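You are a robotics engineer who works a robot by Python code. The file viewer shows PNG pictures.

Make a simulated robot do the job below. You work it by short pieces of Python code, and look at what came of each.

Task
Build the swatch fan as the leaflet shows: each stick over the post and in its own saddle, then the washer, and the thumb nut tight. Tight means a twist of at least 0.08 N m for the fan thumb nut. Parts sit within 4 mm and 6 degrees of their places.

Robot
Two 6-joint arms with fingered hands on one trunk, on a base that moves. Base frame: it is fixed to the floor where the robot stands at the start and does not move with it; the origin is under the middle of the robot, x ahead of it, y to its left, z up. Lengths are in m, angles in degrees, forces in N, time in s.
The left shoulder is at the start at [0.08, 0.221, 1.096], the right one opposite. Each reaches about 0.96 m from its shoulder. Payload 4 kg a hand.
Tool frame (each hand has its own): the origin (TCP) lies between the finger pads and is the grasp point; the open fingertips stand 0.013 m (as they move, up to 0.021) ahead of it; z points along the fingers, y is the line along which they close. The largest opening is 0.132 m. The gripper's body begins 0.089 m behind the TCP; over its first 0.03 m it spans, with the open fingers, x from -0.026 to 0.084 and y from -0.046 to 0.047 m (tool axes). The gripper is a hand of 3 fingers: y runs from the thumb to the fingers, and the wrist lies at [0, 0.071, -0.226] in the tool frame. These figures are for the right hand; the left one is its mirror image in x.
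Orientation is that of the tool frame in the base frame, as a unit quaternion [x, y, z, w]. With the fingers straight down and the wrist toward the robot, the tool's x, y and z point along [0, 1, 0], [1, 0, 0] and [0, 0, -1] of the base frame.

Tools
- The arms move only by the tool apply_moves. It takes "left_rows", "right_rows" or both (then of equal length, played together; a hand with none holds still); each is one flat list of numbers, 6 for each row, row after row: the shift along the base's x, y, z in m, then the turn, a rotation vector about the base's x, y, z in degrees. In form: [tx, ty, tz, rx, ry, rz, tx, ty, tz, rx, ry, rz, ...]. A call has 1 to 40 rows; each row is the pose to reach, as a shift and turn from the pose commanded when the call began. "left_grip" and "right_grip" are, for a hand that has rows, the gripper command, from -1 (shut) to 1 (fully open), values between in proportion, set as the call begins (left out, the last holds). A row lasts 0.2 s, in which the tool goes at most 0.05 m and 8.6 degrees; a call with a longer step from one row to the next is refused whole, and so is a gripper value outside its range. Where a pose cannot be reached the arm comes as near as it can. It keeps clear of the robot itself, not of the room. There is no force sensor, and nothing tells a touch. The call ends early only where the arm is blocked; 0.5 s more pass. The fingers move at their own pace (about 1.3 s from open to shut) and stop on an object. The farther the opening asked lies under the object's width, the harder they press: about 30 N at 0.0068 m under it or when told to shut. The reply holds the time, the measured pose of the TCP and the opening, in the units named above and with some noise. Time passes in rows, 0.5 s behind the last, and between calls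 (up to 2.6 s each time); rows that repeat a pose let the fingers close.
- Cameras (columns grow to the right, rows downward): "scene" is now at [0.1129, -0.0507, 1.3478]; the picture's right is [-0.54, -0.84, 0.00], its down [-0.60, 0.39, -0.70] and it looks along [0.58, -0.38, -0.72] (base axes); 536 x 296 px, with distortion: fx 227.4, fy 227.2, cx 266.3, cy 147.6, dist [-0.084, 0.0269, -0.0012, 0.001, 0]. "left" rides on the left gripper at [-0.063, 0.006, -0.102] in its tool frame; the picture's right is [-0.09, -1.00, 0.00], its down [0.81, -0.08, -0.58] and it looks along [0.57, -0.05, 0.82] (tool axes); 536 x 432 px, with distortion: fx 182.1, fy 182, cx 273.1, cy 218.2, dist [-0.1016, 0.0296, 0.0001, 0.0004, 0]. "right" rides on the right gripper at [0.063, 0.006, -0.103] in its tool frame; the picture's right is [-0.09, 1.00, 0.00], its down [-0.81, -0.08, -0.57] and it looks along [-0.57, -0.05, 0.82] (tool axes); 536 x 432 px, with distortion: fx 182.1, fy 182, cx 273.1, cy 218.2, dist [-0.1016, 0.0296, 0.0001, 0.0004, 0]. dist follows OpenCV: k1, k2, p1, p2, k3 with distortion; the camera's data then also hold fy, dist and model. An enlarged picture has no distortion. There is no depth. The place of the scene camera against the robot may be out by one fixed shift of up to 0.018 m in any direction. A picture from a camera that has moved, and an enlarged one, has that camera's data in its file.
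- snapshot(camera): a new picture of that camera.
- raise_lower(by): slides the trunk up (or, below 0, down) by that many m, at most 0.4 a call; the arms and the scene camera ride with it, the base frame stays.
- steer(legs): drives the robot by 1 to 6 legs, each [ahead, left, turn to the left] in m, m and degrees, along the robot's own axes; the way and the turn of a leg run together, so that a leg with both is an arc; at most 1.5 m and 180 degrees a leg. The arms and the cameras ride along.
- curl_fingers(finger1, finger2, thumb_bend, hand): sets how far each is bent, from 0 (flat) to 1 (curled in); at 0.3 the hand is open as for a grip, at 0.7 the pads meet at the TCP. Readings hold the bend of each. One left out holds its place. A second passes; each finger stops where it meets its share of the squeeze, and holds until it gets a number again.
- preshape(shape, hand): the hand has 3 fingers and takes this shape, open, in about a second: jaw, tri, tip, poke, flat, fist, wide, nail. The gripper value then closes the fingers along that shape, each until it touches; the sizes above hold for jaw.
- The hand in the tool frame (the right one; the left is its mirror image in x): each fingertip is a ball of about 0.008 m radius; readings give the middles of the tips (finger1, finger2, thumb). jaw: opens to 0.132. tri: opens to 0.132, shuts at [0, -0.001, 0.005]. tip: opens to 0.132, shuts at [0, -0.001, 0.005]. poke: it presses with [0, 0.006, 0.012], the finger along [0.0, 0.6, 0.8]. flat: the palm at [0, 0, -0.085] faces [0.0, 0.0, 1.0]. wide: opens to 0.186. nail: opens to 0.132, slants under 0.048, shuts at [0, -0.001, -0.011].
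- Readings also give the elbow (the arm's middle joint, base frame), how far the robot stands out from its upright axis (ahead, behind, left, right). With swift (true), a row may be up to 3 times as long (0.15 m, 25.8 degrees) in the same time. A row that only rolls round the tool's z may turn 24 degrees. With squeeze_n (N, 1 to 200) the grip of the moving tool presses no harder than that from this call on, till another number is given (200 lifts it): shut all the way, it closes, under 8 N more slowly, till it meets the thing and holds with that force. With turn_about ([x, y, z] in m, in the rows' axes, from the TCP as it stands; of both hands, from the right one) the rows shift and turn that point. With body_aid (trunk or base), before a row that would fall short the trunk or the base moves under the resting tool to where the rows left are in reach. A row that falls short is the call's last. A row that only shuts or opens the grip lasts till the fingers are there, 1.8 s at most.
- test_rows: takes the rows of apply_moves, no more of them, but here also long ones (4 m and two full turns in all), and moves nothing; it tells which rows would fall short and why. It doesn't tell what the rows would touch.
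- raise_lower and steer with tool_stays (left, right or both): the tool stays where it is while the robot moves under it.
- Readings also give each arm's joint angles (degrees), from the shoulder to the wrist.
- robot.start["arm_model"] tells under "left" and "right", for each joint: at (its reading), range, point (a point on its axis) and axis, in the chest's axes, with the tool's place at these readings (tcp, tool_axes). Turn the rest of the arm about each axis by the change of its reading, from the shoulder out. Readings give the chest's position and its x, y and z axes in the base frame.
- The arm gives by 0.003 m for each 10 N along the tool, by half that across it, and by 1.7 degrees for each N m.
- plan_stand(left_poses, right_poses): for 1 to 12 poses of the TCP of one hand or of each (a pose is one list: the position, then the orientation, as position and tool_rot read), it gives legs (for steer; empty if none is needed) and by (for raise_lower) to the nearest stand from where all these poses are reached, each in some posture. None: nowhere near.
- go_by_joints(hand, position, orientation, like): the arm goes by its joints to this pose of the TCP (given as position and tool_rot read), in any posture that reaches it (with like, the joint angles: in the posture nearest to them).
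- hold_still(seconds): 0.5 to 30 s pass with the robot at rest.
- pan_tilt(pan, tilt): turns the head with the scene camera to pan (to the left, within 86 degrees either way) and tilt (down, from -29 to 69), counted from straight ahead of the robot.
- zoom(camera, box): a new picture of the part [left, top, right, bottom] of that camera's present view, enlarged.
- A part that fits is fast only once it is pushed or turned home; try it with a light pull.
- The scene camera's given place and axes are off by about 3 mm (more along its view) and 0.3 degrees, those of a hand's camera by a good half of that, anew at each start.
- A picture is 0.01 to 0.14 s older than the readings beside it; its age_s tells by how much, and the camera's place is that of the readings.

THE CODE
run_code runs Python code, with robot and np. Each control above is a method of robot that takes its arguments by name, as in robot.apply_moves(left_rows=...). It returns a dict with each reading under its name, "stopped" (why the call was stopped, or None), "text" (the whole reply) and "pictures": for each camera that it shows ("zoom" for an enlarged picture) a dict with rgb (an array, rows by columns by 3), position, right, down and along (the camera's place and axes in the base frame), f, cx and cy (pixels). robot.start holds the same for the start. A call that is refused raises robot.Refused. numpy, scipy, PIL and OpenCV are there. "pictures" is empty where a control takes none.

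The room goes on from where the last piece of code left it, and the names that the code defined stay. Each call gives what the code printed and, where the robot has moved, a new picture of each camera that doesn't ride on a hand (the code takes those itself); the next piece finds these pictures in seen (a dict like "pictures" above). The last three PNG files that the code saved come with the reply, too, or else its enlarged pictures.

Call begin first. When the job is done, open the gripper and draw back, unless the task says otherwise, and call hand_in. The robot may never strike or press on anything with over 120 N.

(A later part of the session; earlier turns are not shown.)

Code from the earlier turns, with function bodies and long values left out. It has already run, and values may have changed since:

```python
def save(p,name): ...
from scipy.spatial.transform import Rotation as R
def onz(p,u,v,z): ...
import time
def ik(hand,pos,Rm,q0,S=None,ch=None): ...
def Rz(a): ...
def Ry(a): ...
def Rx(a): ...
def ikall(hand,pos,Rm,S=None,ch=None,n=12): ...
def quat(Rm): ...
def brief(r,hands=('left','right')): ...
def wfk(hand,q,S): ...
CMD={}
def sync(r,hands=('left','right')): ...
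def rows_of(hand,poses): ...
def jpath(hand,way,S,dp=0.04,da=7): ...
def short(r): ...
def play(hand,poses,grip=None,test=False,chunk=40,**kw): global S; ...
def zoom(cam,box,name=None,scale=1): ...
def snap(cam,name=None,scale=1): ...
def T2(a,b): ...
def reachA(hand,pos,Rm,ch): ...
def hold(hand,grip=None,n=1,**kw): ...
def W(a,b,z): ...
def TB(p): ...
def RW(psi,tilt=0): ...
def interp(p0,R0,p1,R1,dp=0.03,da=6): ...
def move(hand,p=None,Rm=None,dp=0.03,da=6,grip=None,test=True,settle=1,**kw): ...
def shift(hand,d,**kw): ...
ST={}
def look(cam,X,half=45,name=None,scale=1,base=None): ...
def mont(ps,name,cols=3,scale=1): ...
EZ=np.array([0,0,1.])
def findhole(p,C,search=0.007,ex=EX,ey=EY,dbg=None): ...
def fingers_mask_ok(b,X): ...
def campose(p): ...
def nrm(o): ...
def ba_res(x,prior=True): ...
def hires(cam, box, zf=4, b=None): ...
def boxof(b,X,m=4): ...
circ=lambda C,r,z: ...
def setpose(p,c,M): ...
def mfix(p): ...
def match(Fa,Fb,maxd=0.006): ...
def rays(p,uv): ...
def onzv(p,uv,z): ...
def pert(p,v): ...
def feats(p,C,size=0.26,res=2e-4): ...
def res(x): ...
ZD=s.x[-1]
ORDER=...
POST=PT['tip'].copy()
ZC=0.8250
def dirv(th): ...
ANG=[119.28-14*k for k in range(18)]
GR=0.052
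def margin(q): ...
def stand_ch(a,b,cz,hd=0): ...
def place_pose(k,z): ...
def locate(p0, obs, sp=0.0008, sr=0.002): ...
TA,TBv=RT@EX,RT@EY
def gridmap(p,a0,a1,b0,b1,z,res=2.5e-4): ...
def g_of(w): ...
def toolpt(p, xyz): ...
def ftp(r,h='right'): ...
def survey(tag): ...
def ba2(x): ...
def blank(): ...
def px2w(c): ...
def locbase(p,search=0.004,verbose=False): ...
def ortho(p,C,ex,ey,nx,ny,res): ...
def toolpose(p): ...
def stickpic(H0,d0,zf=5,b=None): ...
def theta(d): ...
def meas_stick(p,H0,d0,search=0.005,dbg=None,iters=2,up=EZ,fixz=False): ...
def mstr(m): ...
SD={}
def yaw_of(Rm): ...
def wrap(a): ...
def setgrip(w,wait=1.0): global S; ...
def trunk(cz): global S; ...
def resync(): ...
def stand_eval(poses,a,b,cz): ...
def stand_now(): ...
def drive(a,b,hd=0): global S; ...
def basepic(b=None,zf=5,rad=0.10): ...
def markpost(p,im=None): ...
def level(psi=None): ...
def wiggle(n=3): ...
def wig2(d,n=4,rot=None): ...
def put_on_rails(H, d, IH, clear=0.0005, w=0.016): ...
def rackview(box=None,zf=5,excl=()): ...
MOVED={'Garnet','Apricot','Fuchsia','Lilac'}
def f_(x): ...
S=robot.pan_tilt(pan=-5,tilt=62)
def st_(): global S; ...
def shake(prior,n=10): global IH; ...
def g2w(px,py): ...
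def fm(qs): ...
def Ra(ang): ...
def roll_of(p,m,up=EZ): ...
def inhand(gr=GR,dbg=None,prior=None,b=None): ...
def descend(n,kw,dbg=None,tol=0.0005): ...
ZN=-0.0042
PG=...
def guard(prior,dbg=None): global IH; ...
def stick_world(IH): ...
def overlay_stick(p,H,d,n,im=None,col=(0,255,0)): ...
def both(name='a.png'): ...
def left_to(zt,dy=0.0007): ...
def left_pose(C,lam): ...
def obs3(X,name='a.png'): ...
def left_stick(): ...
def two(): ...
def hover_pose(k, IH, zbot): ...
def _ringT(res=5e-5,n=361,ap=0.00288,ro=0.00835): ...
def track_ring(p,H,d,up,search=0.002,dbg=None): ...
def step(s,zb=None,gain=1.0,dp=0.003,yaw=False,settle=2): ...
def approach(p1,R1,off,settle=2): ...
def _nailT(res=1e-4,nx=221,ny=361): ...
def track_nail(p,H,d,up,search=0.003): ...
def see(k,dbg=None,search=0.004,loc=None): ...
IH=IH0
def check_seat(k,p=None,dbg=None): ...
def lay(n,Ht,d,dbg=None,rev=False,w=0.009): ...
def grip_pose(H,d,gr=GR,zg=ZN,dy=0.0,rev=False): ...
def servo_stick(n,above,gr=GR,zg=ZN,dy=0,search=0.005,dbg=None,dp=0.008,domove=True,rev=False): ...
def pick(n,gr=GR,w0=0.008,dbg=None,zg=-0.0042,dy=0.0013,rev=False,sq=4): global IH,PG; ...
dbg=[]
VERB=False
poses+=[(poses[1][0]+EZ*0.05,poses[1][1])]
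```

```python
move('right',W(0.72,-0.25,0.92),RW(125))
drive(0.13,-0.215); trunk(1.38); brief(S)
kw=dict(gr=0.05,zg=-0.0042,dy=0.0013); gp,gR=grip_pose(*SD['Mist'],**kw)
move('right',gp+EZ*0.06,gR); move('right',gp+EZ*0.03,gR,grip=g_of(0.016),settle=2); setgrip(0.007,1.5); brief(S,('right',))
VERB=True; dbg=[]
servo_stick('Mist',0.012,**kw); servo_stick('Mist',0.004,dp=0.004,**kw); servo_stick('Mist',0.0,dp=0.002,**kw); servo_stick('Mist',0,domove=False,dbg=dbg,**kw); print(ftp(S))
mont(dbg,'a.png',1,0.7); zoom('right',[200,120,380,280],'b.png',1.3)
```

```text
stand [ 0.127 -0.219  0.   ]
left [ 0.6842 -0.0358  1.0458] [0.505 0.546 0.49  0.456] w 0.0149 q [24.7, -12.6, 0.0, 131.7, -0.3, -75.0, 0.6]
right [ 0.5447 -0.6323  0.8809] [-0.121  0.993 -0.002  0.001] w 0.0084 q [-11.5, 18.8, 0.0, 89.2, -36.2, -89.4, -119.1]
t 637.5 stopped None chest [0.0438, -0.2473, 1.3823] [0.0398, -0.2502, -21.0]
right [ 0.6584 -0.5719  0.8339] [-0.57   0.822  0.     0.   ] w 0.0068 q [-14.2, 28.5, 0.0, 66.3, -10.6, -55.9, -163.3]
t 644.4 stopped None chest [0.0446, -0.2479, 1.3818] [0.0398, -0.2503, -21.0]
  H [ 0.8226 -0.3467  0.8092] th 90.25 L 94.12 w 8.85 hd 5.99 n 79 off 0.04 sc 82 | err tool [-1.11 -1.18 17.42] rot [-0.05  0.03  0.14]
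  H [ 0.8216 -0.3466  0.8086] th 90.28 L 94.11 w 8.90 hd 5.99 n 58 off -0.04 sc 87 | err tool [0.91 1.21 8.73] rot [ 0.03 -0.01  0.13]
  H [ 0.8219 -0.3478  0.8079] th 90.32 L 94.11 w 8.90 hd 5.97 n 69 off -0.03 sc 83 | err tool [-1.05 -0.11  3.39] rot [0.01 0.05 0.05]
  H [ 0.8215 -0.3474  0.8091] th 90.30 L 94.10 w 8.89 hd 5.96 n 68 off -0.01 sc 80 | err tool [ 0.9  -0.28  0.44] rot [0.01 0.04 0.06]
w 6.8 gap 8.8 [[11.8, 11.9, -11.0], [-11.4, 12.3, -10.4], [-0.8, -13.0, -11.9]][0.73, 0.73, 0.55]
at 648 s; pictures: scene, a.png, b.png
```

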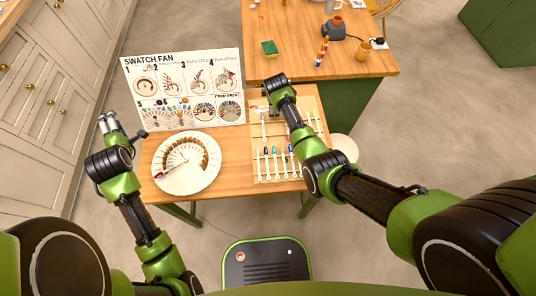

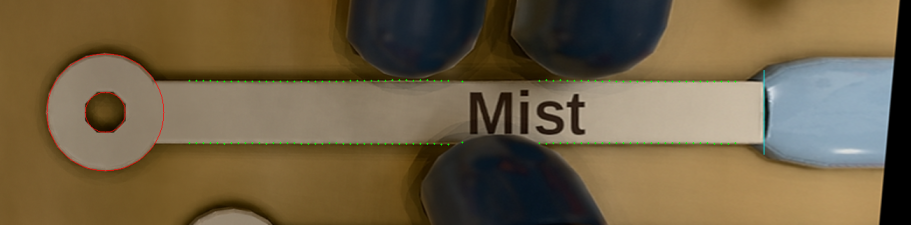

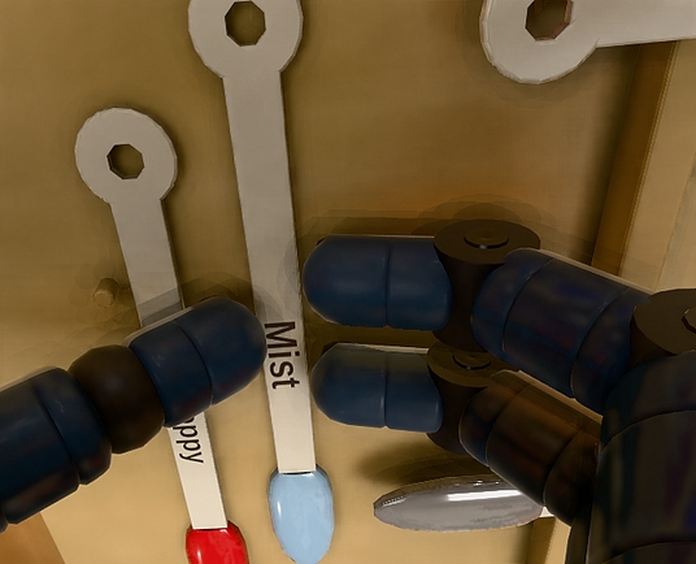

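```python
dbg=[]
shift('right',[0,0,-0.0009],dp=0.002,settle=2); dl,p=servo_stick('Mist',0,domove=False,**kw); print(ftp(S))
r=hold('right',-1,n=10,squeeze_n=5); print(ftp(r))
PG=(np.array([0.05,-0.0015,-0.004]),np.array([-1.,0,0])); IH=inhand(prior=PG,dbg=dbg)
r=shift('right',[0,0,0.007],dp=0.002,settle=2); print(ftp(r)); IH=inhand(prior=PG,dbg=dbg)
mont(dbg,'a.png',1,0.7)
```

```text
H [ 0.8215 -0.3473  0.8091] th 90.30 L 94.11 w 8.90 hd 6.01 n 69 off -0.01 sc 89 | err tool [ 0.55 -0.18  0.21] rot [-0.02  0.04  0.08]
w 6.9 gap 8.2 [[11.8, 11.9, -11.0], [-11.4, 12.3, -10.4], [-0.3, -12.4, -11.8]][0.73, 0.73, 0.55]
w 0.0 gap 0.7 [[12.4, 8.7, -9.5], [-12.7, 9.3, -10.0], [-0.5, -8.0, -12.9]][0.74, 0.74, 0.59]
  in hand: hole [50.2  -1.4  -3.95] yaw -0.28 roll 0.4 w 8.89 hd 6.05 n 40 off -0.04
w 0.0 gap 1.1 [[11.6, 8.5, -10.3], [-11.8, 8.2, -10.1], [-0.1, -9.0, -12.0]][0.74, 0.74, 0.59]
  in hand: hole [50.2  -1.74 -3.8 ] yaw -0.17 roll -2.7 w 9.02 hd 5.97 n 40 off -0.15
at 652 s; pictures: scene, a.png
```

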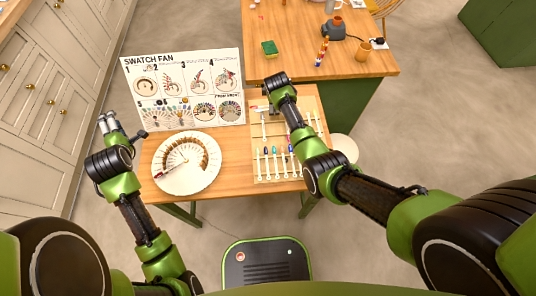

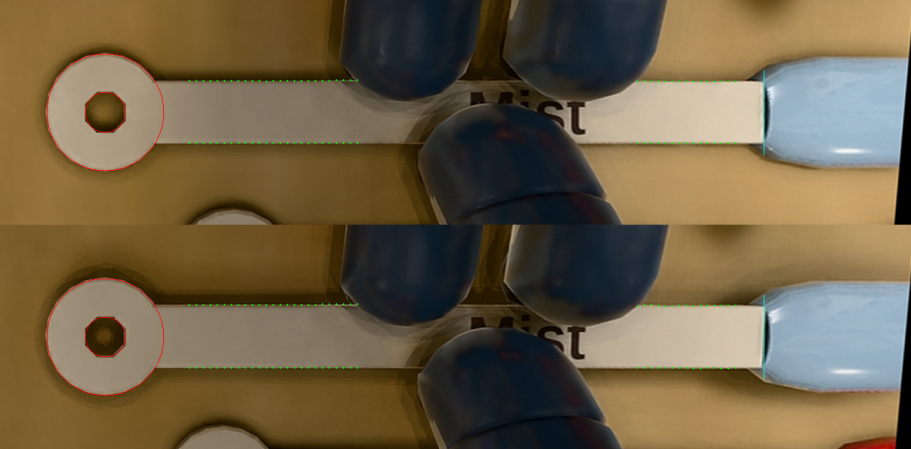

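```python
VERB=False; dbg=[]
shift('right',[0,0,0.02],dp=0.005)
lay('Mist',W(0.660,-0.302,0.8183),dirv(4),dbg)
def pick_flat(n,gr=GR,dbg=None):
    global PG,IH
    kw=dict(gr=gr,zg=-0.0042,dy=0.0013); gp,gR=grip_pose(*SD[n],**kw)
    move('right',gp*[1,1,0]+EZ*max(CMD['right'][0][2],gp[2]+0.04),gR); move('right',gp+EZ*0.03,gR,grip=g_of(0.016),settle=2); setgrip(0.007,1.5)
    servo_stick(n,0.012,**kw); servo_stick(n,0.004,dp=0.004,**kw); servo_stick(n,0.0,dp=0.002,**kw); dl,p=servo_stick(n,0,domove=False,**kw)
    shift('right',[0,0,min(dl[2],0)-0.0004],dp=0.002,settle=2); dl,p=servo_stick(n,0,domove=False,dbg=dbg,**kw)
    assert abs(dl[2])<0.0005 and np.abs(dl).max()<0.002
    r=hold('right',-1,n=10,squeeze_n=5)
    PG=(np.array([gr,-0.0015,-0.004]),np.array([-1.,0,0]))
    r=shift('right',[0,0,0.007],dp=0.002,settle=2); print(ftp(r)); guard(PG,dbg)
pick_flat('Poppy',dbg=dbg)
mont(dbg,'a.png',2,0.5)
```

```text
in hand: hole [50.21 -1.47 -3.6 ] yaw -0.19 roll -3.5 w 9.06 hd 5.95 n 39 off -0.14
  laid Mist H [ 0.6584 -0.3019  0.818 ] th 3.95 L 94.10 w 8.98 hd 5.98 n 79 off -0.06 sc 102
  H [ 0.8435 -0.327   0.8079] th 89.32 L 94.10 w 8.91 hd 6.00 n 71 off -0.08 sc 85 | err tool [-0.34 -0.61  0.42] rot [-0.03 -0.04 -0.36]
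  H [ 0.8441 -0.3286  0.8081] th 89.44 L 94.10 w 8.91 hd 5.99 n 69 off -0.04 sc 82 | err tool [-0.68 -0.61 -0.33] rot [-0.07 -0.04 -0.35]
w 0.1 gap 1.0 [[11.2, 7.2, -11.0], [-12.1, 8.4, -11.3], [-0.1, -9.5, -12.4]][0.74, 0.74, 0.58]
  in hand: hole [51.28 -2.53 -4.39] yaw 0.11 roll -8.4 w 8.99 hd 6.01 n 39 off -0.18
at 681 s; pictures: scene, a.png
```

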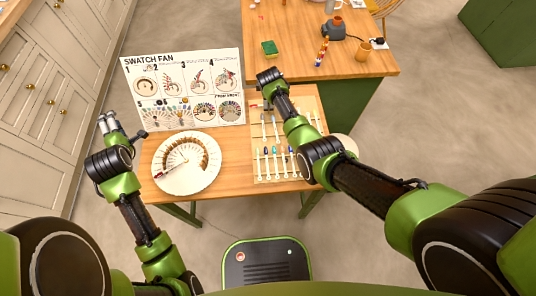

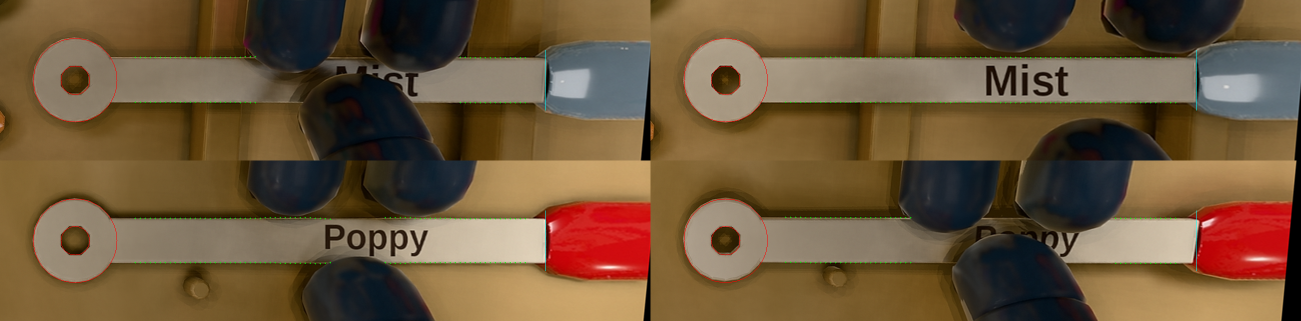

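```python
def place(k,dbg,loc=None):
    global IH
    tp,Rm=hover_pose(k,IH,POST[2]+0.016); move('right',tp,Rm,dp=0.02,da=5,settle=2)
    s=see(k,None,0.006,loc); assert s['sc']>0.6 and s['sc2']>0.5,'stick not seen'
    IH=(s['h'],s['dt'])
    p0,R0=CMD['right']; R1=Rz(s['dyaw'])@R0; p1=p0+s['e']+EZ*(POST[2]+0.003-s['zb'])+R0@IH[0]-R1@IH[0]
    for i in range(7):
        approach(p1,R1,EZ*0.008); s=see(k,dbg if i==0 else None,loc=loc); assert s['sc']>0.6
        IH=(s['h'],s['dt'])
        if np.linalg.norm(s['e'])<0.00065 and abs(s['dyaw'])<0.6: break
        R2=Rz(s['dyaw']*0.8)@R1 if abs(s['dyaw'])>0.4 else R1
        p1=p1+s['e']*(0.7 if i==0 else 0.5)+EZ*(POST[2]+0.003-s['zb'])*0.5+R1@IH[0]-R2@IH[0]; R1=R2
    else: raise RuntimeError('not centred')
    L0=s['dL']
    def chk(s):
        assert abs(s['dL']-L0)<0.0022 and np.abs(s['shift']).max()<0.0018 and s['sc2']>0.4 and s['sc']>0.35,'stick moved in hand'
    move('right',CMD['right'][0]+s['e']*0.3+EZ*(POST[2]-0.004-s['zb']),dp=0.002,settle=1); s=see(k,dbg,loc=loc); chk(s)
    while s['seat']>0.0095:
        dz=min(0.010,s['seat']-0.007)
        p0,R0=CMD['right']; R1=Rz(s['dyaw']*0.7)@R0 if abs(s['dyaw'])>0.6 else R0
        move('right',p0+s['e0']*0.5-EZ*dz+R0@IH[0]-R1@IH[0],R1,dp=0.003,settle=1); s=see(k,loc=loc); chk(s)
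    assert abs(s['dyaw'])<1.2
    move('right',CMD['right'][0]+s['e0']*0.5-EZ*(s['seat']-0.0012),dp=0.002,settle=2); s=see(k,dbg,loc=loc)
    if s['seat']>0.0023: move('right',CMD['right'][0]-EZ*(s['seat']-0.0015),dp=0.002,settle=2); s=see(k,loc=loc)
    assert abs(s['dyaw'])<1.5 and s['seat']<0.003
    finish(k,loc)
SEATS=[]
def finish(k,loc=None):
    setgrip(0.009,0.5); shift('right',[0,0,0.012],dp=0.003); move('right',CMD['right'][0]*[1,1,0]+EZ*0.91,dp=0.015); setgrip(0.06,0.5)
    b=snap('right'); d=dirv(ANG[k]); p=mfix(hires('right',boxof(b,circ(POST,0.085,ZD)+[POST+d*0.135-EZ*0.06,POST+d*0.135]),5,b)); p,n=(loc or locbase)(p,0.004)
    d2=[]; check_seat(k,p,d2); mont(d2,'b.png',1,0.8); SEATS.append(p)
dbg=[]
shift('right',[0,0,0.025],dp=0.006); move('right',W(0.63,-0.32,0.86),RW(150),dp=0.02,da=4); guard(PG); shift('right',[0,0,0.02],dp=0.01)
drive(0.11,-0.05); guard(PG); trunk(1.42); guard(PG); brief(S,('right',))
try: place(1,dbg)
finally: mont(dbg or [np.zeros((8,8,3))],'a.png',3,0.6)
```

```text
in hand: hole [51.26 -1.87 -4.46] yaw -0.05 roll -2.8 w 9.03 hd 6.00 n 27 off -0.10
  stand [ 0.112 -0.046  0.   ]
  in hand: hole [51.26 -1.91 -4.45] yaw -0.14 roll -2.7 w 8.66 hd 5.97 n 35 off -0.02
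  in hand: hole [51.26 -1.9  -4.43] yaw -0.29 roll -2.5 w 8.66 hd 5.97 n 26 off -0.01
right [ 0.5173 -0.3603  0.9187] [-0.336  0.942  0.002 -0.001] w 0.0007 q [-22.6, 3.5, 0.0, 109.8, -30.5, -86.9, -133.1]
t 689.6 stopped None chest [0.0885, -0.0842, 1.4172] [0.0878, -0.0826, -21.0]
  n110 shift [-0.    0.15] sc 1.18 1.25 dL 0.0| err [ 0.89 -1.65] tip 14.0 seat 70.5 yaw -0.39
  n110 shift [-0.05 -0.1 ] sc 1.31 1.26 dL -0.0| err [-1.05  0.61] tip 3.8 seat 60.3 yaw 0.12
  n109 shift [-0.    0.05] sc 1.30 1.25 dL -0.1| err [0.07 0.35] tip 3.8 seat 60.3 yaw 0.14
  n106 shift [0.1  0.25] sc 1.32 1.28 dL 0.0| err [-0.64  0.39] tip -3.4 seat 53.1 yaw 0.29
  n103 shift [0.15 0.2 ] sc 0.99 1.24 dL -0.2| err [0.06 0.25] tip -13.3 seat 43.2 yaw 0.28
  n99 shift [0.1 0.1] sc 0.93 1.20 dL -0.3| err [ 0.23 -0.13] tip -23.5 seat 33.0 yaw 0.16
  n95 shift [ 0.15 -0.05] sc 1.02 1.13 dL -0.3| err [ 0.06 -0.38] tip -33.9 seat 22.6 yaw -0.11
  n87 shift [0.15 0.05] sc 0.86 1.16 dL -0.3| err [-0.06 -0.23] tip -44.3 seat 12.2 yaw 0.12
  n83 shift [0.15 0.1 ] sc 0.87 1.23 dL -0.2| err [-0.37 -0.03] tip -49.0 seat 7.5 yaw 0.16
  n76 shift [-0.    0.15] sc 0.91 1.26 dL -1.0| err [-0.54 -0.  ] tip -55.4 seat 1.1 yaw 0.05
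  seat check Poppy: ring off [-0.05 -0.45] nail off [ 0.2 -0.4] sc 1.09 1.37
at 711 s; pictures: scene, b.png, a.png
```

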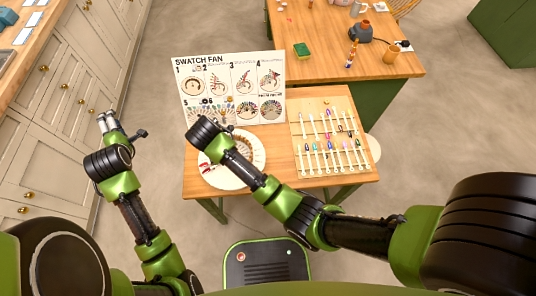

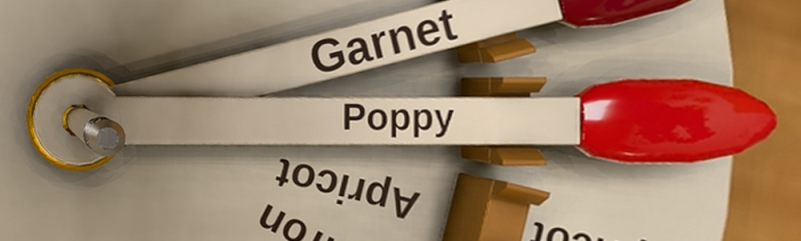

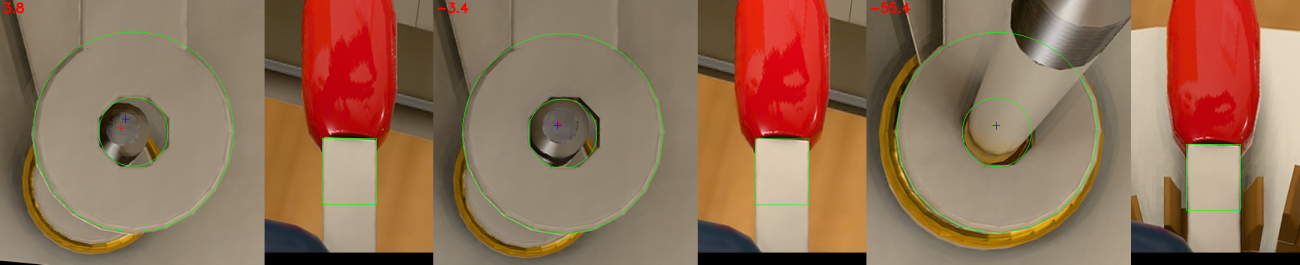

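```python
blank()
def mgn(poses,a,b,cz,hd=0):
    m=1e9; ch=stand_ch(a,b,cz,hd)
    for p_,R_ in poses:
        q=reachA('right',p_,R_,ch)
        if q is None: return -99
        m=min(m,115-abs(q[5]),172-abs(q[6]),(q[3]-15)*0.5,(145-q[3])*0.5,100-abs(q[0]))
    return m
def pick_poses(n,gr=GR,rev=False): gp,gR=grip_pose(*SD[n],gr=gr,rev=rev); return [(gp+EZ*0.03,gR),(gp,gR)]
def place_poses(k): return [place_pose(k,0.902),place_pose(k,ZC+0.0025*k)]
t0=time.time()
for k in range(2,13):
    n=ORDER[k]; out=[]
    for a in(0.07,0.13):
        for b in(-0.05,0.05,0.15,0.25,0.35):
            for cz in(1.42,1.47,1.52):
                m1=mgn(place_poses(k),a,b,cz); m2=mgn(pick_poses(n),a,b,cz) if m1>0 else -99
                out.append((round(min(m1,m2)),round(m1),round(m2),a,b,cz))
    out.sort(reverse=True); print(n,out[:3])
print(time.time()-t0)
```

```text
Apricot [(27, 27, 31, 0.07, 0.05, 1.47), (27, 27, 30, 0.13, 0.05, 1.52), (25, 27, 25, 0.07, 0.05, 1.42)]
Saffron [(28, 30, 28, 0.07, 0.05, 1.42), (27, 28, 27, 0.13, 0.05, 1.47), (26, 27, 26, 0.13, 0.15, 1.52)]
Lemon [(23, 24, 23, 0.13, -0.05, 1.42), (17, 27, 17, 0.13, 0.05, 1.42), (16, 18, 16, 0.13, -0.05, 1.47)]
Sage [(28, 29, 28, 0.07, 0.25, 1.47), (27, 27, 30, 0.13, 0.15, 1.52), (27, 27, 28, 0.13, 0.25, 1.52)]
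Forest [(23, 23, 24, 0.13, 0.15, 1.47), (21, 21, 23, 0.07, 0.15, 1.42), (19, 22, 19, 0.13, 0.25, 1.42)]
Lagoon [(25, 28, 25, 0.13, 0.25, 1.52), (25, 25, 25, 0.07, 0.25, 1.47), (23, 26, 23, 0.13, 0.35, 1.47)]
Mist [(12, 12, 14, 0.13, 0.05, 1.52), (10, 14, 10, 0.13, 0.25, 1.47), (8, 15, 8, 0.13, 0.15, 1.52)]
Cobalt [(15, 15, 15, 0.13, 0.35, 1.47), (14, 14, 20, 0.13, 0.25, 1.52), (12, 12, 14, 0.07, 0.35, 1.42)]
Ink [(14, 14, 19, 0.13, 0.35, 1.52), (12, 12, 20, 0.07, 0.25, 1.52), (11, 11, 19, 0.07, 0.35, 1.47)]
Iris [(-99, 11, -99, 0.07, 0.35, 1.52), (-99, 8, -99, 0.13, 0.35, 1.52), (-99, 7, -99, 0.07, 0.25, 1.52)]
Lilac [(0, 0, 15, 0.07, 0.15, 1.52), (-99, 7, -99, 0.07, 0.35, 1.52), (-99, 1, -99, 0.13, 0.35, 1.52)]
51.7396297454834
at 711 s; pictures: n.png
```

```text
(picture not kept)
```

```python
def to_rack(psi=115):
    p0=TB(CMD['right'][0])
    if p0[1]>-0.15:
        move('right',CMD['right'][0]*[1,1,0]+EZ*max(0.91,p0[2])); move('right',W(0.60,-0.14,0.91),RW(psi),grip=g_of(0.016))
def stand(a,b,cz):
    if cz>S['chest position'][2]+0.005: trunk(cz); drive(a,b)
    else:
        dz=S['chest position'][2]-cz
        if dz>0.005 and CMD['right'][0][2]-dz<0.905: move('right',CMD['right'][0]*[1,1,0]+EZ*(0.905+dz))
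        drive(a,b); trunk(cz)
def carry(k,dbg=None):
    psi0=yaw_of(CMD['right'][1]); psi1=ANG[k]+90; mid=psi0+wrap(psi1-psi0)*0.5
    shift('right',[0,0,0.014],dp=0.007)
    move('right',W(0.61,-0.20,0.868),RW(psi0+wrap(psi1-psi0)*0.25),dp=0.02,da=5); guard(PG,dbg)
    move('right',W(0.61,-0.16,0.902),RW(mid),dp=0.02,da=5)
def do(k,gr=GR,w0=0.008):
    dbg=[]; d0=[]
    try:
        pick(ORDER[k],gr=gr,w0=w0,dbg=d0); carry(k); place(k,dbg); ST.pop(ORDER[k],None)
    finally:
        if dbg: mont(dbg,'a.png',3,0.5)
        elif d0: mont(d0,'a.png',2,0.5)
for n_ in('Garnet','Poppy'): ST.pop(n_)
to_rack(140); stand(0.12,0.04,1.45); do(2)
```

```text
stand [0.118 0.037 0.   ]
  H [ 0.5145 -0.3152  0.8185] th 0.53 L 94.09 w 8.97 hd 6.08 n 66 off 0.01 sc 100 | err tool [0.33 0.04 0.33] rot [ 0.17 -0.22  0.02]
  w 0.2 gap 0.1 [[12.5, 8.1, -10.7], [-12.1, 8.2, -10.5], [-0.1, -8.2, -11.4]][0.74, 0.74, 0.59]
  in hand: hole [52.26 -1.97 -2.7 ] yaw 0.06 roll -7.6 w 9.15 hd 6.05 n 38 off -0.11
  in hand: hole [52.19 -1.85 -2.91] yaw -0.41 roll -7.2 w 9.08 hd 6.03 n 23 off -0.10
  n102 shift [-2.   -0.36] sc 0.33 0.17 dL 1.0| err [4.06 0.78] tip 14.7 seat 68.7 yaw -1.79
Traceback (most recent call last):
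  File "code95", line 24, in <module>
    to_rack(140); stand(0.12,0.04,1.45); do(2)
                                         ~~^^^
  File "code95", line 19, in do
    pick(ORDER[k],gr=gr,w0=w0,dbg=d0); carry(k); place(k,dbg); ST.pop(ORDER[k],None)
                                                 ~~~~~^^^^^^^
  File "code93", line 4, in place
    s=see(k,None,0.006,loc); assert s['sc']>0.6 and s['sc2']>0.5,'stick not seen'
                                    ^^^^^^^^^^^^^^^^^^^^^^^^^^^^
AssertionError: stick not seen
at 738 s; pictures: scene, a.png
```

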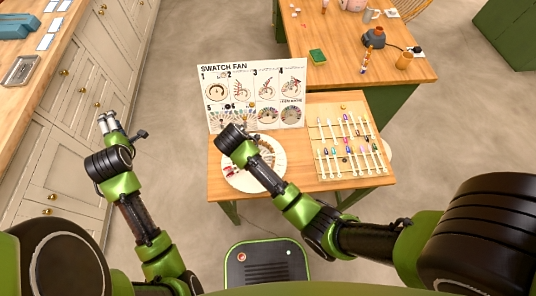

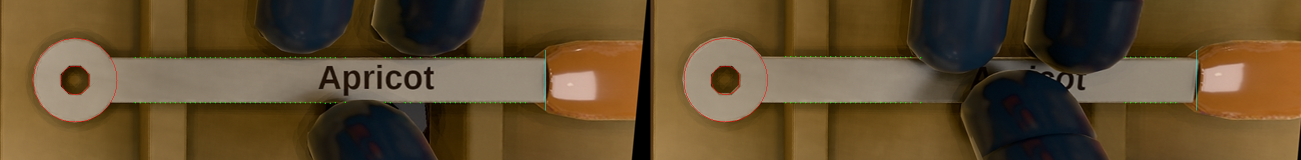

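```python
print(ftp(S)); snap('right','a.png',1.5); zoom('scene',[215,125,325,195],'b.png',2)
```

```text
w 0.2 gap -6.1 [[11.6, 4.7, -11.4], [-13.1, 5.4, -10.7], [0.2, -5.2, -12.6]][0.76, 0.76, 0.61]
at 738 s; pictures: a.png, b.png
```

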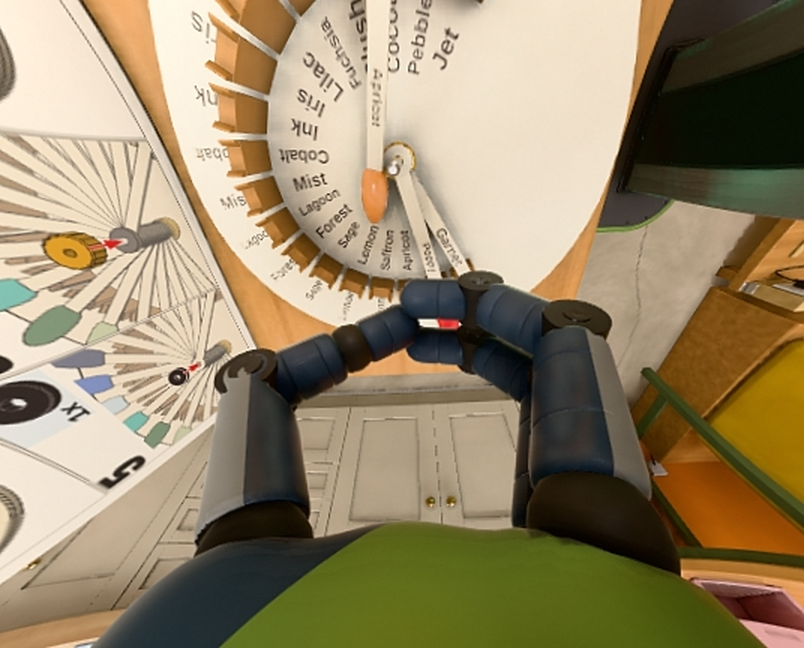

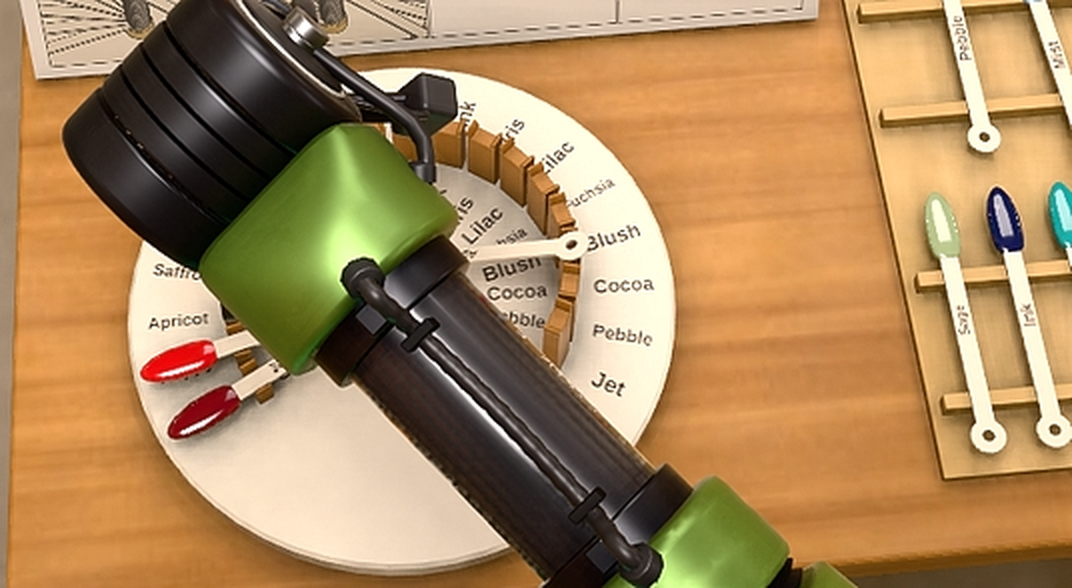

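```python
setgrip(0.10,0.5); AV=[]
for t,psi in[((0.62,0.06,0.935),175),((0.60,0.0,0.95),140)]:
    move('right',W(*t),RW(psi),settle=2); b=snap('right')
    p=mfix(hires('right',boxof(b,circ(POST,0.125,ZD)+circ(POST,0.10,0.87)),5,b)); p,n=locbase(p); AV.append(p); print(n)
save(AV[0],'a.png'); save(AV[1],'b.png'); check_seat(0,AV[0]); check_seat(1,AV[0])
```

```text
182
168
  seat check Garnet: ring off [0.1  0.25] nail off [-0.9 -0.4] sc 0.89 1.35
  seat check Poppy: ring off [-0.05 -0.4 ] nail off [ 0.1 -0.4] sc 0.91 1.37
at 743 s; pictures: scene, a.png, b.png
```

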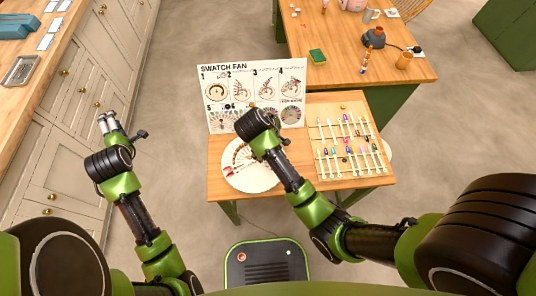

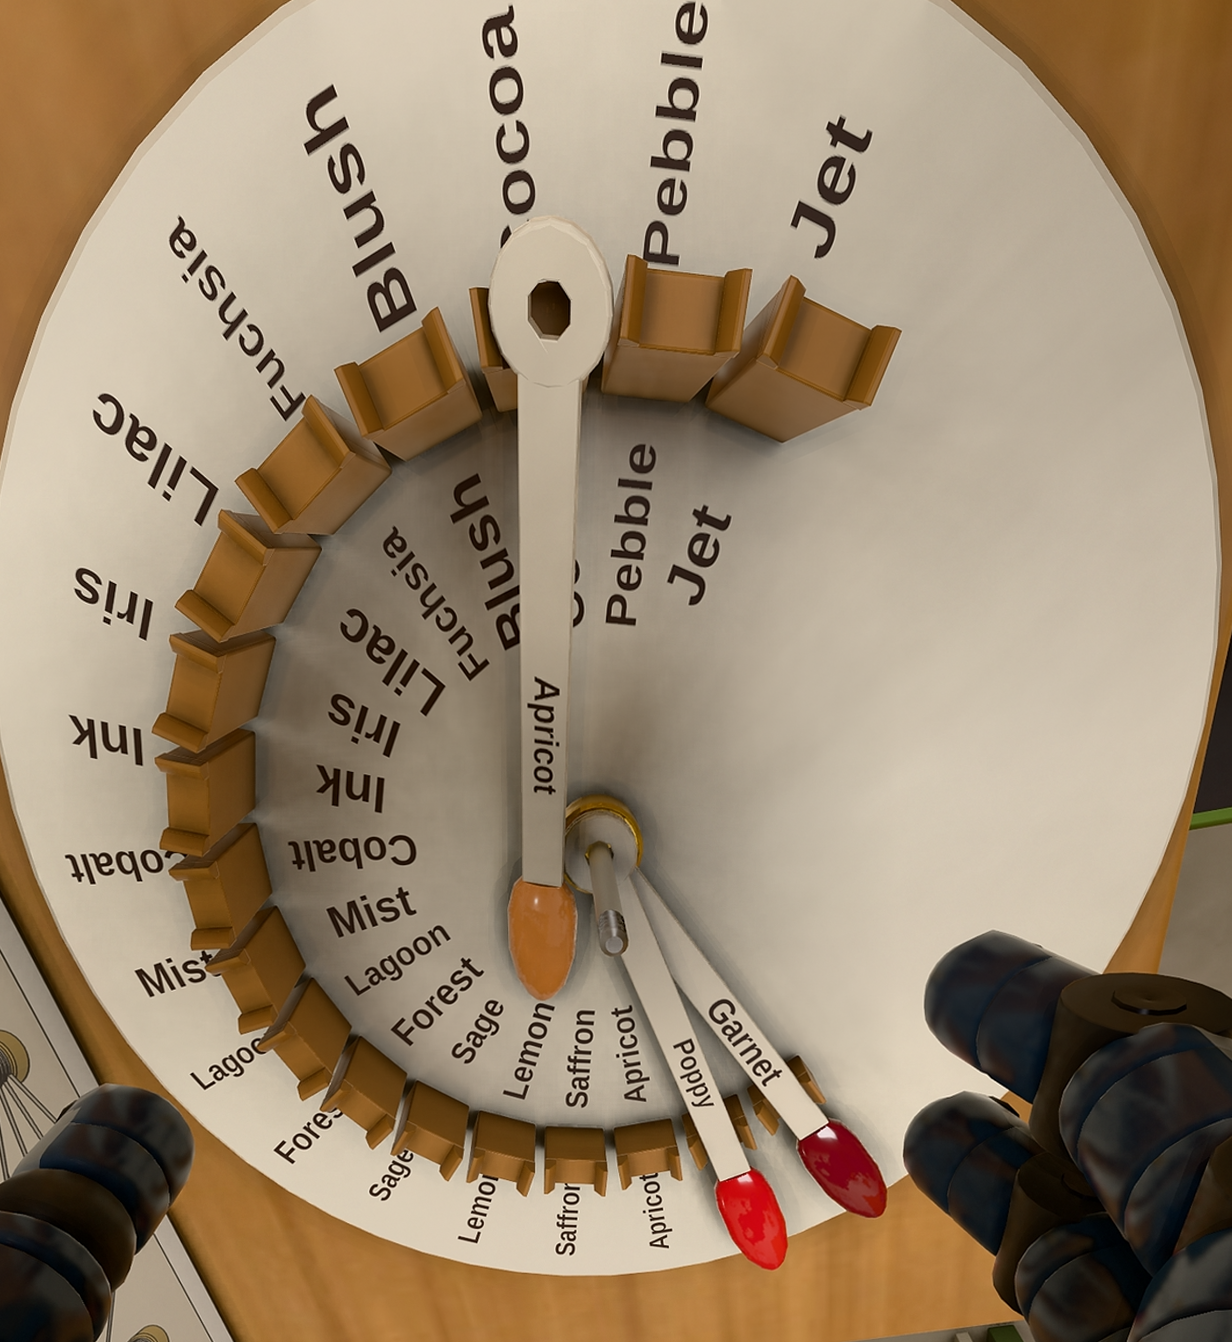

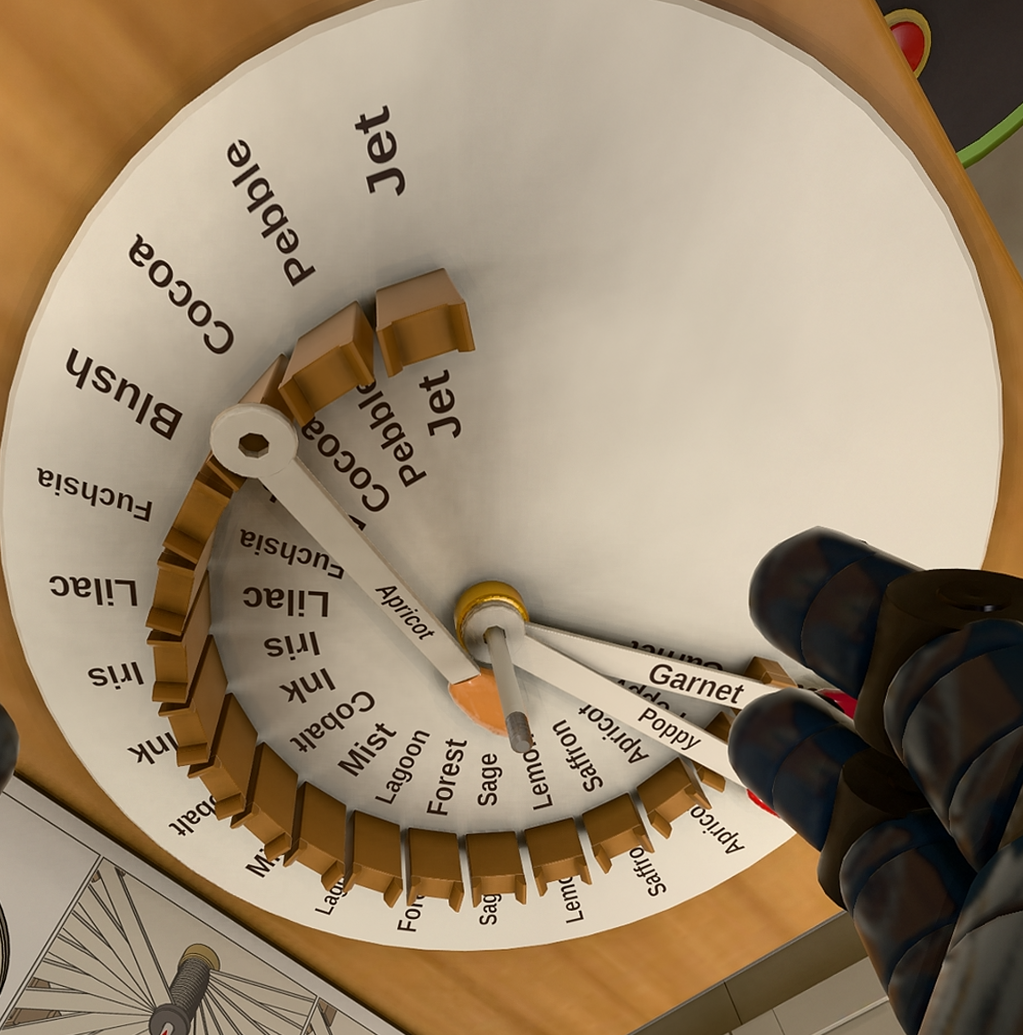

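```python
blank()
to_rack(110); setgrip(0.016,0.5)
pick('Sage',gr=0.055,sq=10)
shift('right',[0,0,0.002]); TZ=W(0.58,-0.145,0.8006+0.004-0.0015)
move('right',TZ*[1,1,0]+EZ*CMD['right'][0][2],RW(100),dp=0.01); move('right',TZ+EZ*0.002,dp=0.004,settle=2)
def burst(n=6):
    p0,R0=CMD['right']
    for i in range(n):
        ps=[]
        for a_,y_ in[(0.05,10),(-0.03,-10),(0.05,10),(0,0)]:
            lp,lR=ps[-1] if ps else (p0,R0); ps+=interp(lp,lR,p0+TA*a_,Rz(y_)@R0,0.02,5)
        r=play('right',ps); ft=np.array(r['right_fingertips'])*1e3
        print(ft[:,1:].round(1).ravel(),end=''); guard(PG)
burst(14)
```

```text
H [ 0.5132 -0.2191  0.8179] th 0.19 L 94.11 w 8.99 hd 5.93 n 68 off 0.03 sc 76 | err tool [-0.71 -0.93  0.55] rot [ 0.15 -0.13  0.11]
  H [ 0.5133 -0.2191  0.8179] th 0.20 L 94.10 w 8.99 hd 5.93 n 69 off -0.00 sc 77 | err tool [-0.79 -0.88  0.54] rot [ 0.15 -0.14  0.09]
  H [ 0.512  -0.2185  0.8199] th 0.26 L 94.10 w 8.97 hd 5.95 n 66 off -0.04 sc 73 | err tool [-1.04 -0.08  0.04] rot [ 0.15 -0.15  0.1 ]
  w 0.0 gap 1.2 [[11.0, 7.3, -10.7], [-11.9, 7.0, -10.2], [0.7, -10.4, -11.8]][0.75, 0.75, 0.58]
  in hand: hole [53.97 -2.81 -3.93] yaw -0.11 roll -6.2 w 9.01 hd 5.85 n 38 off -0.02
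[  8.5 -10.    8.1  -9.7  -9.3 -12.2]  in hand: hole [54.05 -2.21 -4.19] yaw -0.14 roll -4.4 w 8.94 hd 5.94 n 36 off -0.05
[  8.5 -10.    8.1  -9.7  -9.2 -12.8]  in hand: hole [54.02 -1.98 -4.33] yaw -0.07 roll 5.5 w 8.92 hd 5.97 n 38 off 0.09
[  6.9  -9.6   7.  -10.2  -8.5 -11.6]  in hand: hole [53.9  -3.27 -3.31] yaw 0.24 roll -11.7 w 9.00 hd 5.91 n 29 off -0.24
[  6.9  -9.6   7.9  -9.9  -8.5 -11.6]  in hand: hole [53.93 -2.55 -3.01] yaw 0.08 roll -5.1 w 9.06 hd 6.03 n 37 off -0.08
[  6.9  -9.6   6.8  -9.6  -8.5 -11.6]  in hand: hole [53.85 -2.67 -2.7 ] yaw 0.17 roll -6.3 w 9.10 hd 6.02 n 32 off -0.12
[  7.5  -9.6   8.1  -9.4  -9.4 -11.4]  in hand: hole [53.87 -2.28 -2.86] yaw -0.03 roll -3.1 w 9.09 hd 6.03 n 36 off -0.04
[  7.5  -9.6   8.1  -9.4  -9.4 -11.4]  in hand: hole [53.85 -2.24 -2.78] yaw -0.03 roll -2.5 w 9.10 hd 6.05 n 37 off -0.05
[  7.6  -9.9   6.5 -10.2  -9.4 -11.4]  in hand: hole [54.15 -2.12 -4.18] yaw -0.24 roll -6.5 w 8.91 hd 5.90 n 30 off -0.08
[  7.6  -9.9   6.5 -10.2  -9.4 -11.4]  in hand: hole [54.14 -2.13 -3.93] yaw -0.18 roll -5.4 w 8.93 hd 5.91 n 34 off -0.08
[  8.4 -10.2   8.  -10.4  -9.4 -11.4]  in hand: hole [54.07 -1.99 -3.88] yaw -0.08 roll -3.1 w 8.97 hd 5.96 n 36 off -0.02
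[  7.  -10.6   6.8  -9.5  -9.4 -11.4]  in hand: hole [53.82 -3.11 -2.36] yaw 0.40 roll -10.9 w 9.13 hd 6.04 n 31 off -0.20
[  7.7 -10.    7.8  -9.4  -9.4 -11.4]  in hand: hole [53.85 -2.41 -2.45] yaw 0.18 roll -2.0 w 9.13 hd 6.12 n 36 off -0.02
[  6.3  -9.9   6.6  -9.8  -9.4 -11.4]  in hand: hole [53.94 -2.41 -2.9 ] yaw 0.03 roll -3.2 w 9.10 hd 6.08 n 35 off -0.04
[  2.8 -12.    3.4 -12.2  -3.6 -13.6]Traceback (most recent call last):
  File "code98", line 13, in burst
    print(ft[:,1:].round(1).ravel(),end=''); guard(PG)
                                             ~~~~~^^^^
  File "code70", line 3, in guard
    IH=inhand(prior=prior,dbg=dbg); assert abs(IH[0][2]-prior[0][2])<0.003 and abs(IH[0][1]-prior[0][1])<0.004,'stick lost?'
  File "code68", line 14, in inhand
    m=meas_stick(p,H,d,0.006,dbg,up=-tR[:,2])
  File "code41", line 6, in meas_stick
    h=findhole(p,H,search if it==0 else 0.002,ex,d); H=h['X']
                                                       ~^^^^^
TypeError: 'NoneType' object is not subscriptable
at 818 s; pictures: scene, n.png
```

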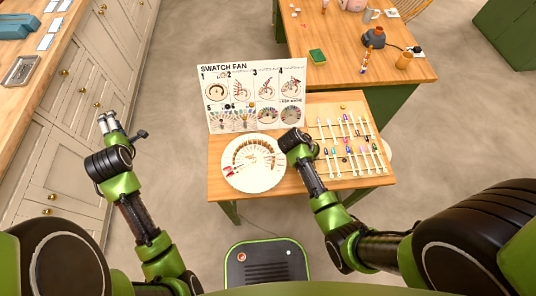

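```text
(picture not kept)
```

```python
shift('right',[0,0,0.05],dp=0.01); setgrip(0.08,0.5); snap('right','a.png',1.5)
```

```text
at 824 s; pictures: scene, a.png
```

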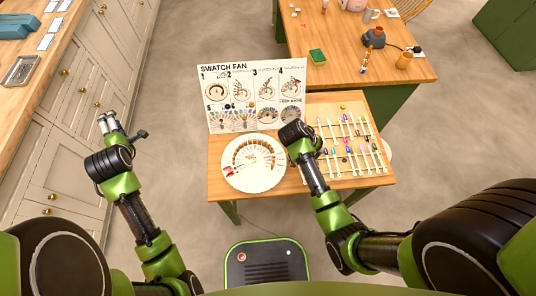

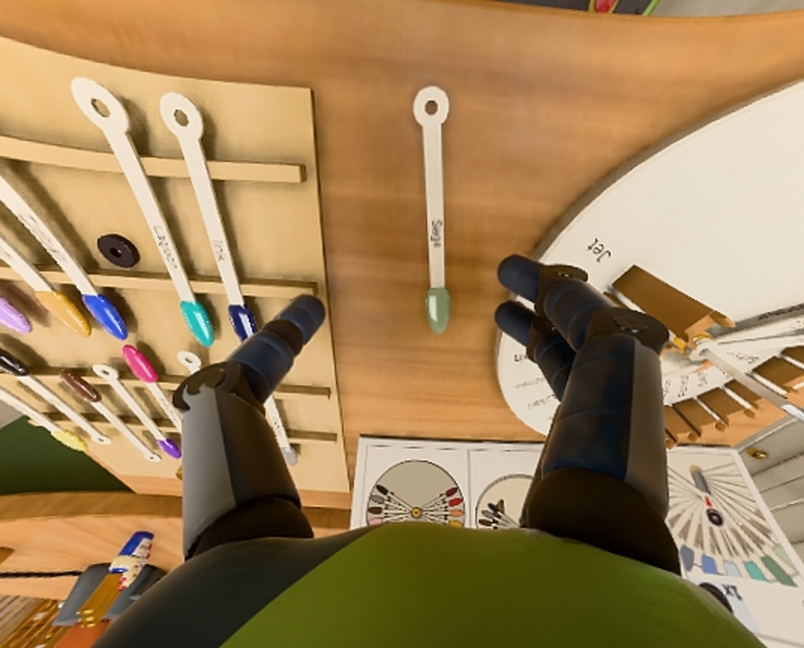

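```python
b=mfix(snap('right')); A=onz(b,431/1.5,107/1.5,0.8031); B=onz(b,438/1.5,333/1.5,0.8031); SD['Sage']=[A,(B-A)/np.linalg.norm(B-A)]
p=stickpic(*SD['Sage']); m=meas_stick(p,*SD['Sage']); print(mstr(m)); SD['Sage']=[m['H'],m['d']]
dbg=[]; pick_flat('Sage',dbg=dbg); shift('right',[0,0,0.018],dp=0.006)
lay('Sage',W(0.5132,-0.2182,0.8183),dirv(0.3),dbg); mont(dbg,'a.png',2,0.5)
```

```text
H [ 0.5003 -0.1422  0.8015] th 9.70 L 94.10 w 8.90 hd 6.15 n 79 off 0.08 sc 110
  H [ 0.5008 -0.1436  0.8031] th 9.65 L 94.10 w 8.91 hd 5.98 n 63 off 0.04 sc 76 | err tool [0.3  0.46 0.26] rot [-0.12 -0.13  0.05]
  H [ 0.5003 -0.1414  0.8028] th 9.81 L 94.11 w 8.90 hd 5.98 n 52 off 0.03 sc 84 | err tool [ 0.77  1.26 -0.55] rot [-0.08 -0.08  0.02]
Traceback (most recent call last):
  File "code100", line 3, in <module>
    dbg=[]; pick_flat('Sage',dbg=dbg); shift('right',[0,0,0.018],dp=0.006)
            ~~~~~~~~~^^^^^^^^^^^^^^^^
  File "code92", line 10, in pick_flat
    assert abs(dl[2])<0.0005 and np.abs(dl).max()<0.002
           ^^^^^^^^^^^^^^^^^^^^^^^^^^^^^^^^^^^^^^^^^^^^
AssertionError
at 833 s; pictures: scene, 2440_zoom.png, 2441_zoom.png, 2442_zoom.png
```

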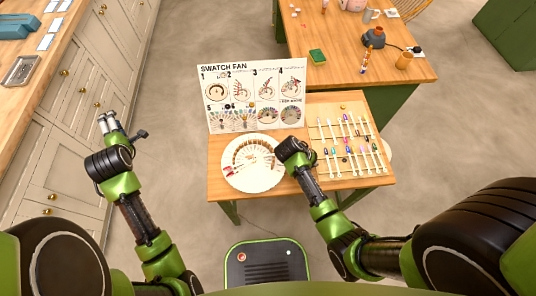

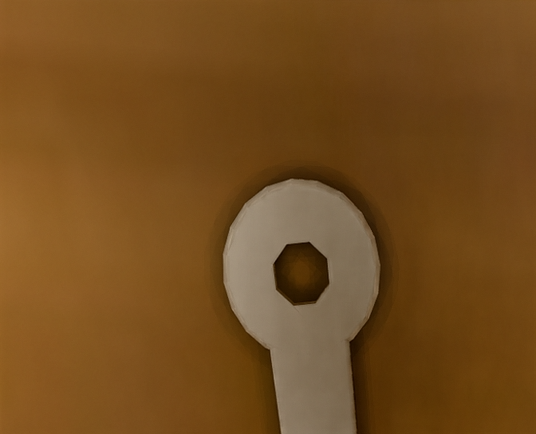

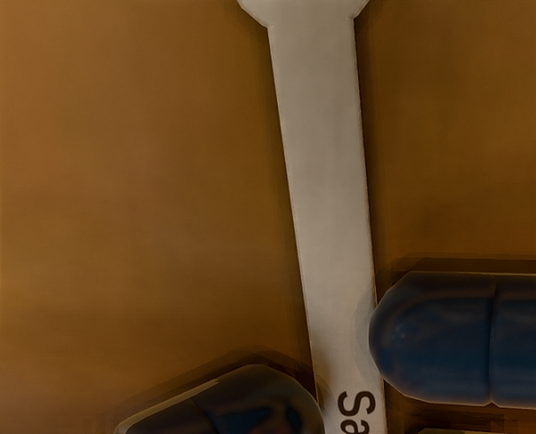

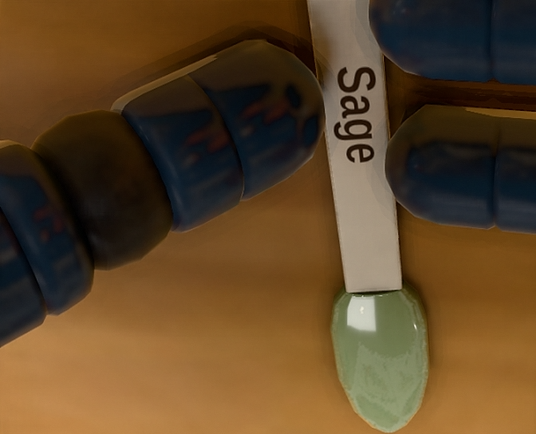

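```python
blank()
r=hold('right',-1,n=14,squeeze_n=2); print(ftp(r))
PG=(np.array([0.052,-0.0015,-0.004]),np.array([-1.,0,0]))
r=shift('right',[0,0,0.005],dp=0.002,settle=2); print(ftp(r)); guard(PG)
shift('right',TA*0.02,dp=0.01)
burst(12)
```

```text
w 1.5 gap 1.1 [[11.7, 8.1, -10.8], [-10.7, 8.3, -11.3], [-0.1, -9.2, -13.2]][0.74, 0.74, 0.58]
w 0.9 gap 0.8 [[11.7, 8.1, -10.8], [-10.7, 8.3, -11.3], [0.7, -8.9, -11.8]][0.74, 0.74, 0.58]
  in hand: hole [53.23 -2.41 -4.52] yaw 0.06 roll -2.4 w 8.99 hd 5.95 n 36 off -0.01
[  8.1 -10.8   8.3 -11.3  -8.8 -12.8]  in hand: hole [53.24 -2.32 -4.6 ] yaw 0.03 roll -0.4 w 8.99 hd 5.97 n 37 off 0.00
[  8.1 -10.8   8.3 -11.3  -8.8 -12.8]  in hand: hole [53.25 -2.29 -4.57] yaw 0.04 roll -0.6 w 9.00 hd 5.96 n 36 off 0.00
[  8.1 -10.8   8.3 -11.3  -8.8 -12.8]  in hand: hole [53.25 -2.25 -4.52] yaw 0.03 roll -0.7 w 8.98 hd 6.02 n 37 off 0.02
[  8.1 -10.8   8.3 -11.3  -8.8 -12.8]  in hand: hole [53.24 -2.24 -4.46] yaw 0.05 roll -0.7 w 8.99 hd 5.98 n 37 off 0.01
[  8.1 -10.8   8.3 -11.3  -8.4 -11.4]  in hand: hole [53.36 -1.99 -4.91] yaw -0.31 roll -6.4 w 8.95 hd 5.92 n 35 off -0.10
[  8.1 -10.8   8.3 -11.3  -8.  -12.8]  in hand: hole [53.14 -2.3  -3.51] yaw 0.32 roll -5.4 w 9.10 hd 6.04 n 34 off -0.09
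[  8.1 -10.8   8.3 -11.3  -8.  -12.8]  in hand: hole [53.18 -2.21 -3.57] yaw 0.26 roll -5.4 w 9.09 hd 6.04 n 30 off -0.11
[  8.1 -10.8   8.3 -11.3  -8.  -12.8]  in hand: hole [53.16 -2.15 -3.56] yaw 0.23 roll -5.4 w 9.08 hd 6.05 n 34 off -0.10
[  8.1 -10.8   8.3 -11.3  -8.  -12.8]  in hand: hole [53.15 -2.11 -3.48] yaw 0.23 roll -5.2 w 9.10 hd 6.03 n 34 off -0.09
[  8.1 -10.8   8.3 -11.3  -8.  -12.8]  in hand: hole [53.17 -2.08 -3.46] yaw 0.24 roll -5.5 w 9.10 hd 6.05 n 33 off -0.09
[  8.1 -10.8   8.3 -11.3  -8.  -12.8]  in hand: hole [53.19 -2.07 -3.42] yaw 0.25 roll -5.5 w 9.07 hd 6.02 n 34 off -0.09
[  8.1 -10.8   8.3 -11.3  -8.  -12.8]  in hand: hole [52.99 -2.48 -2.36] yaw 0.63 roll -4.7 w 9.21 hd 6.17 n 33 off -0.10
at 884 s; pictures: scene, n.png
```

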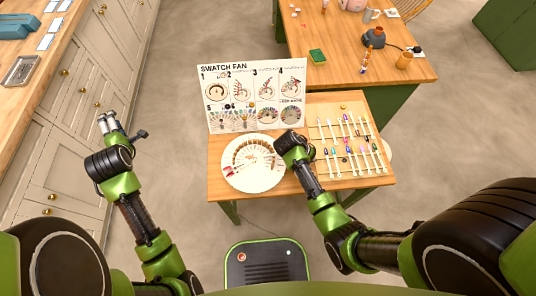

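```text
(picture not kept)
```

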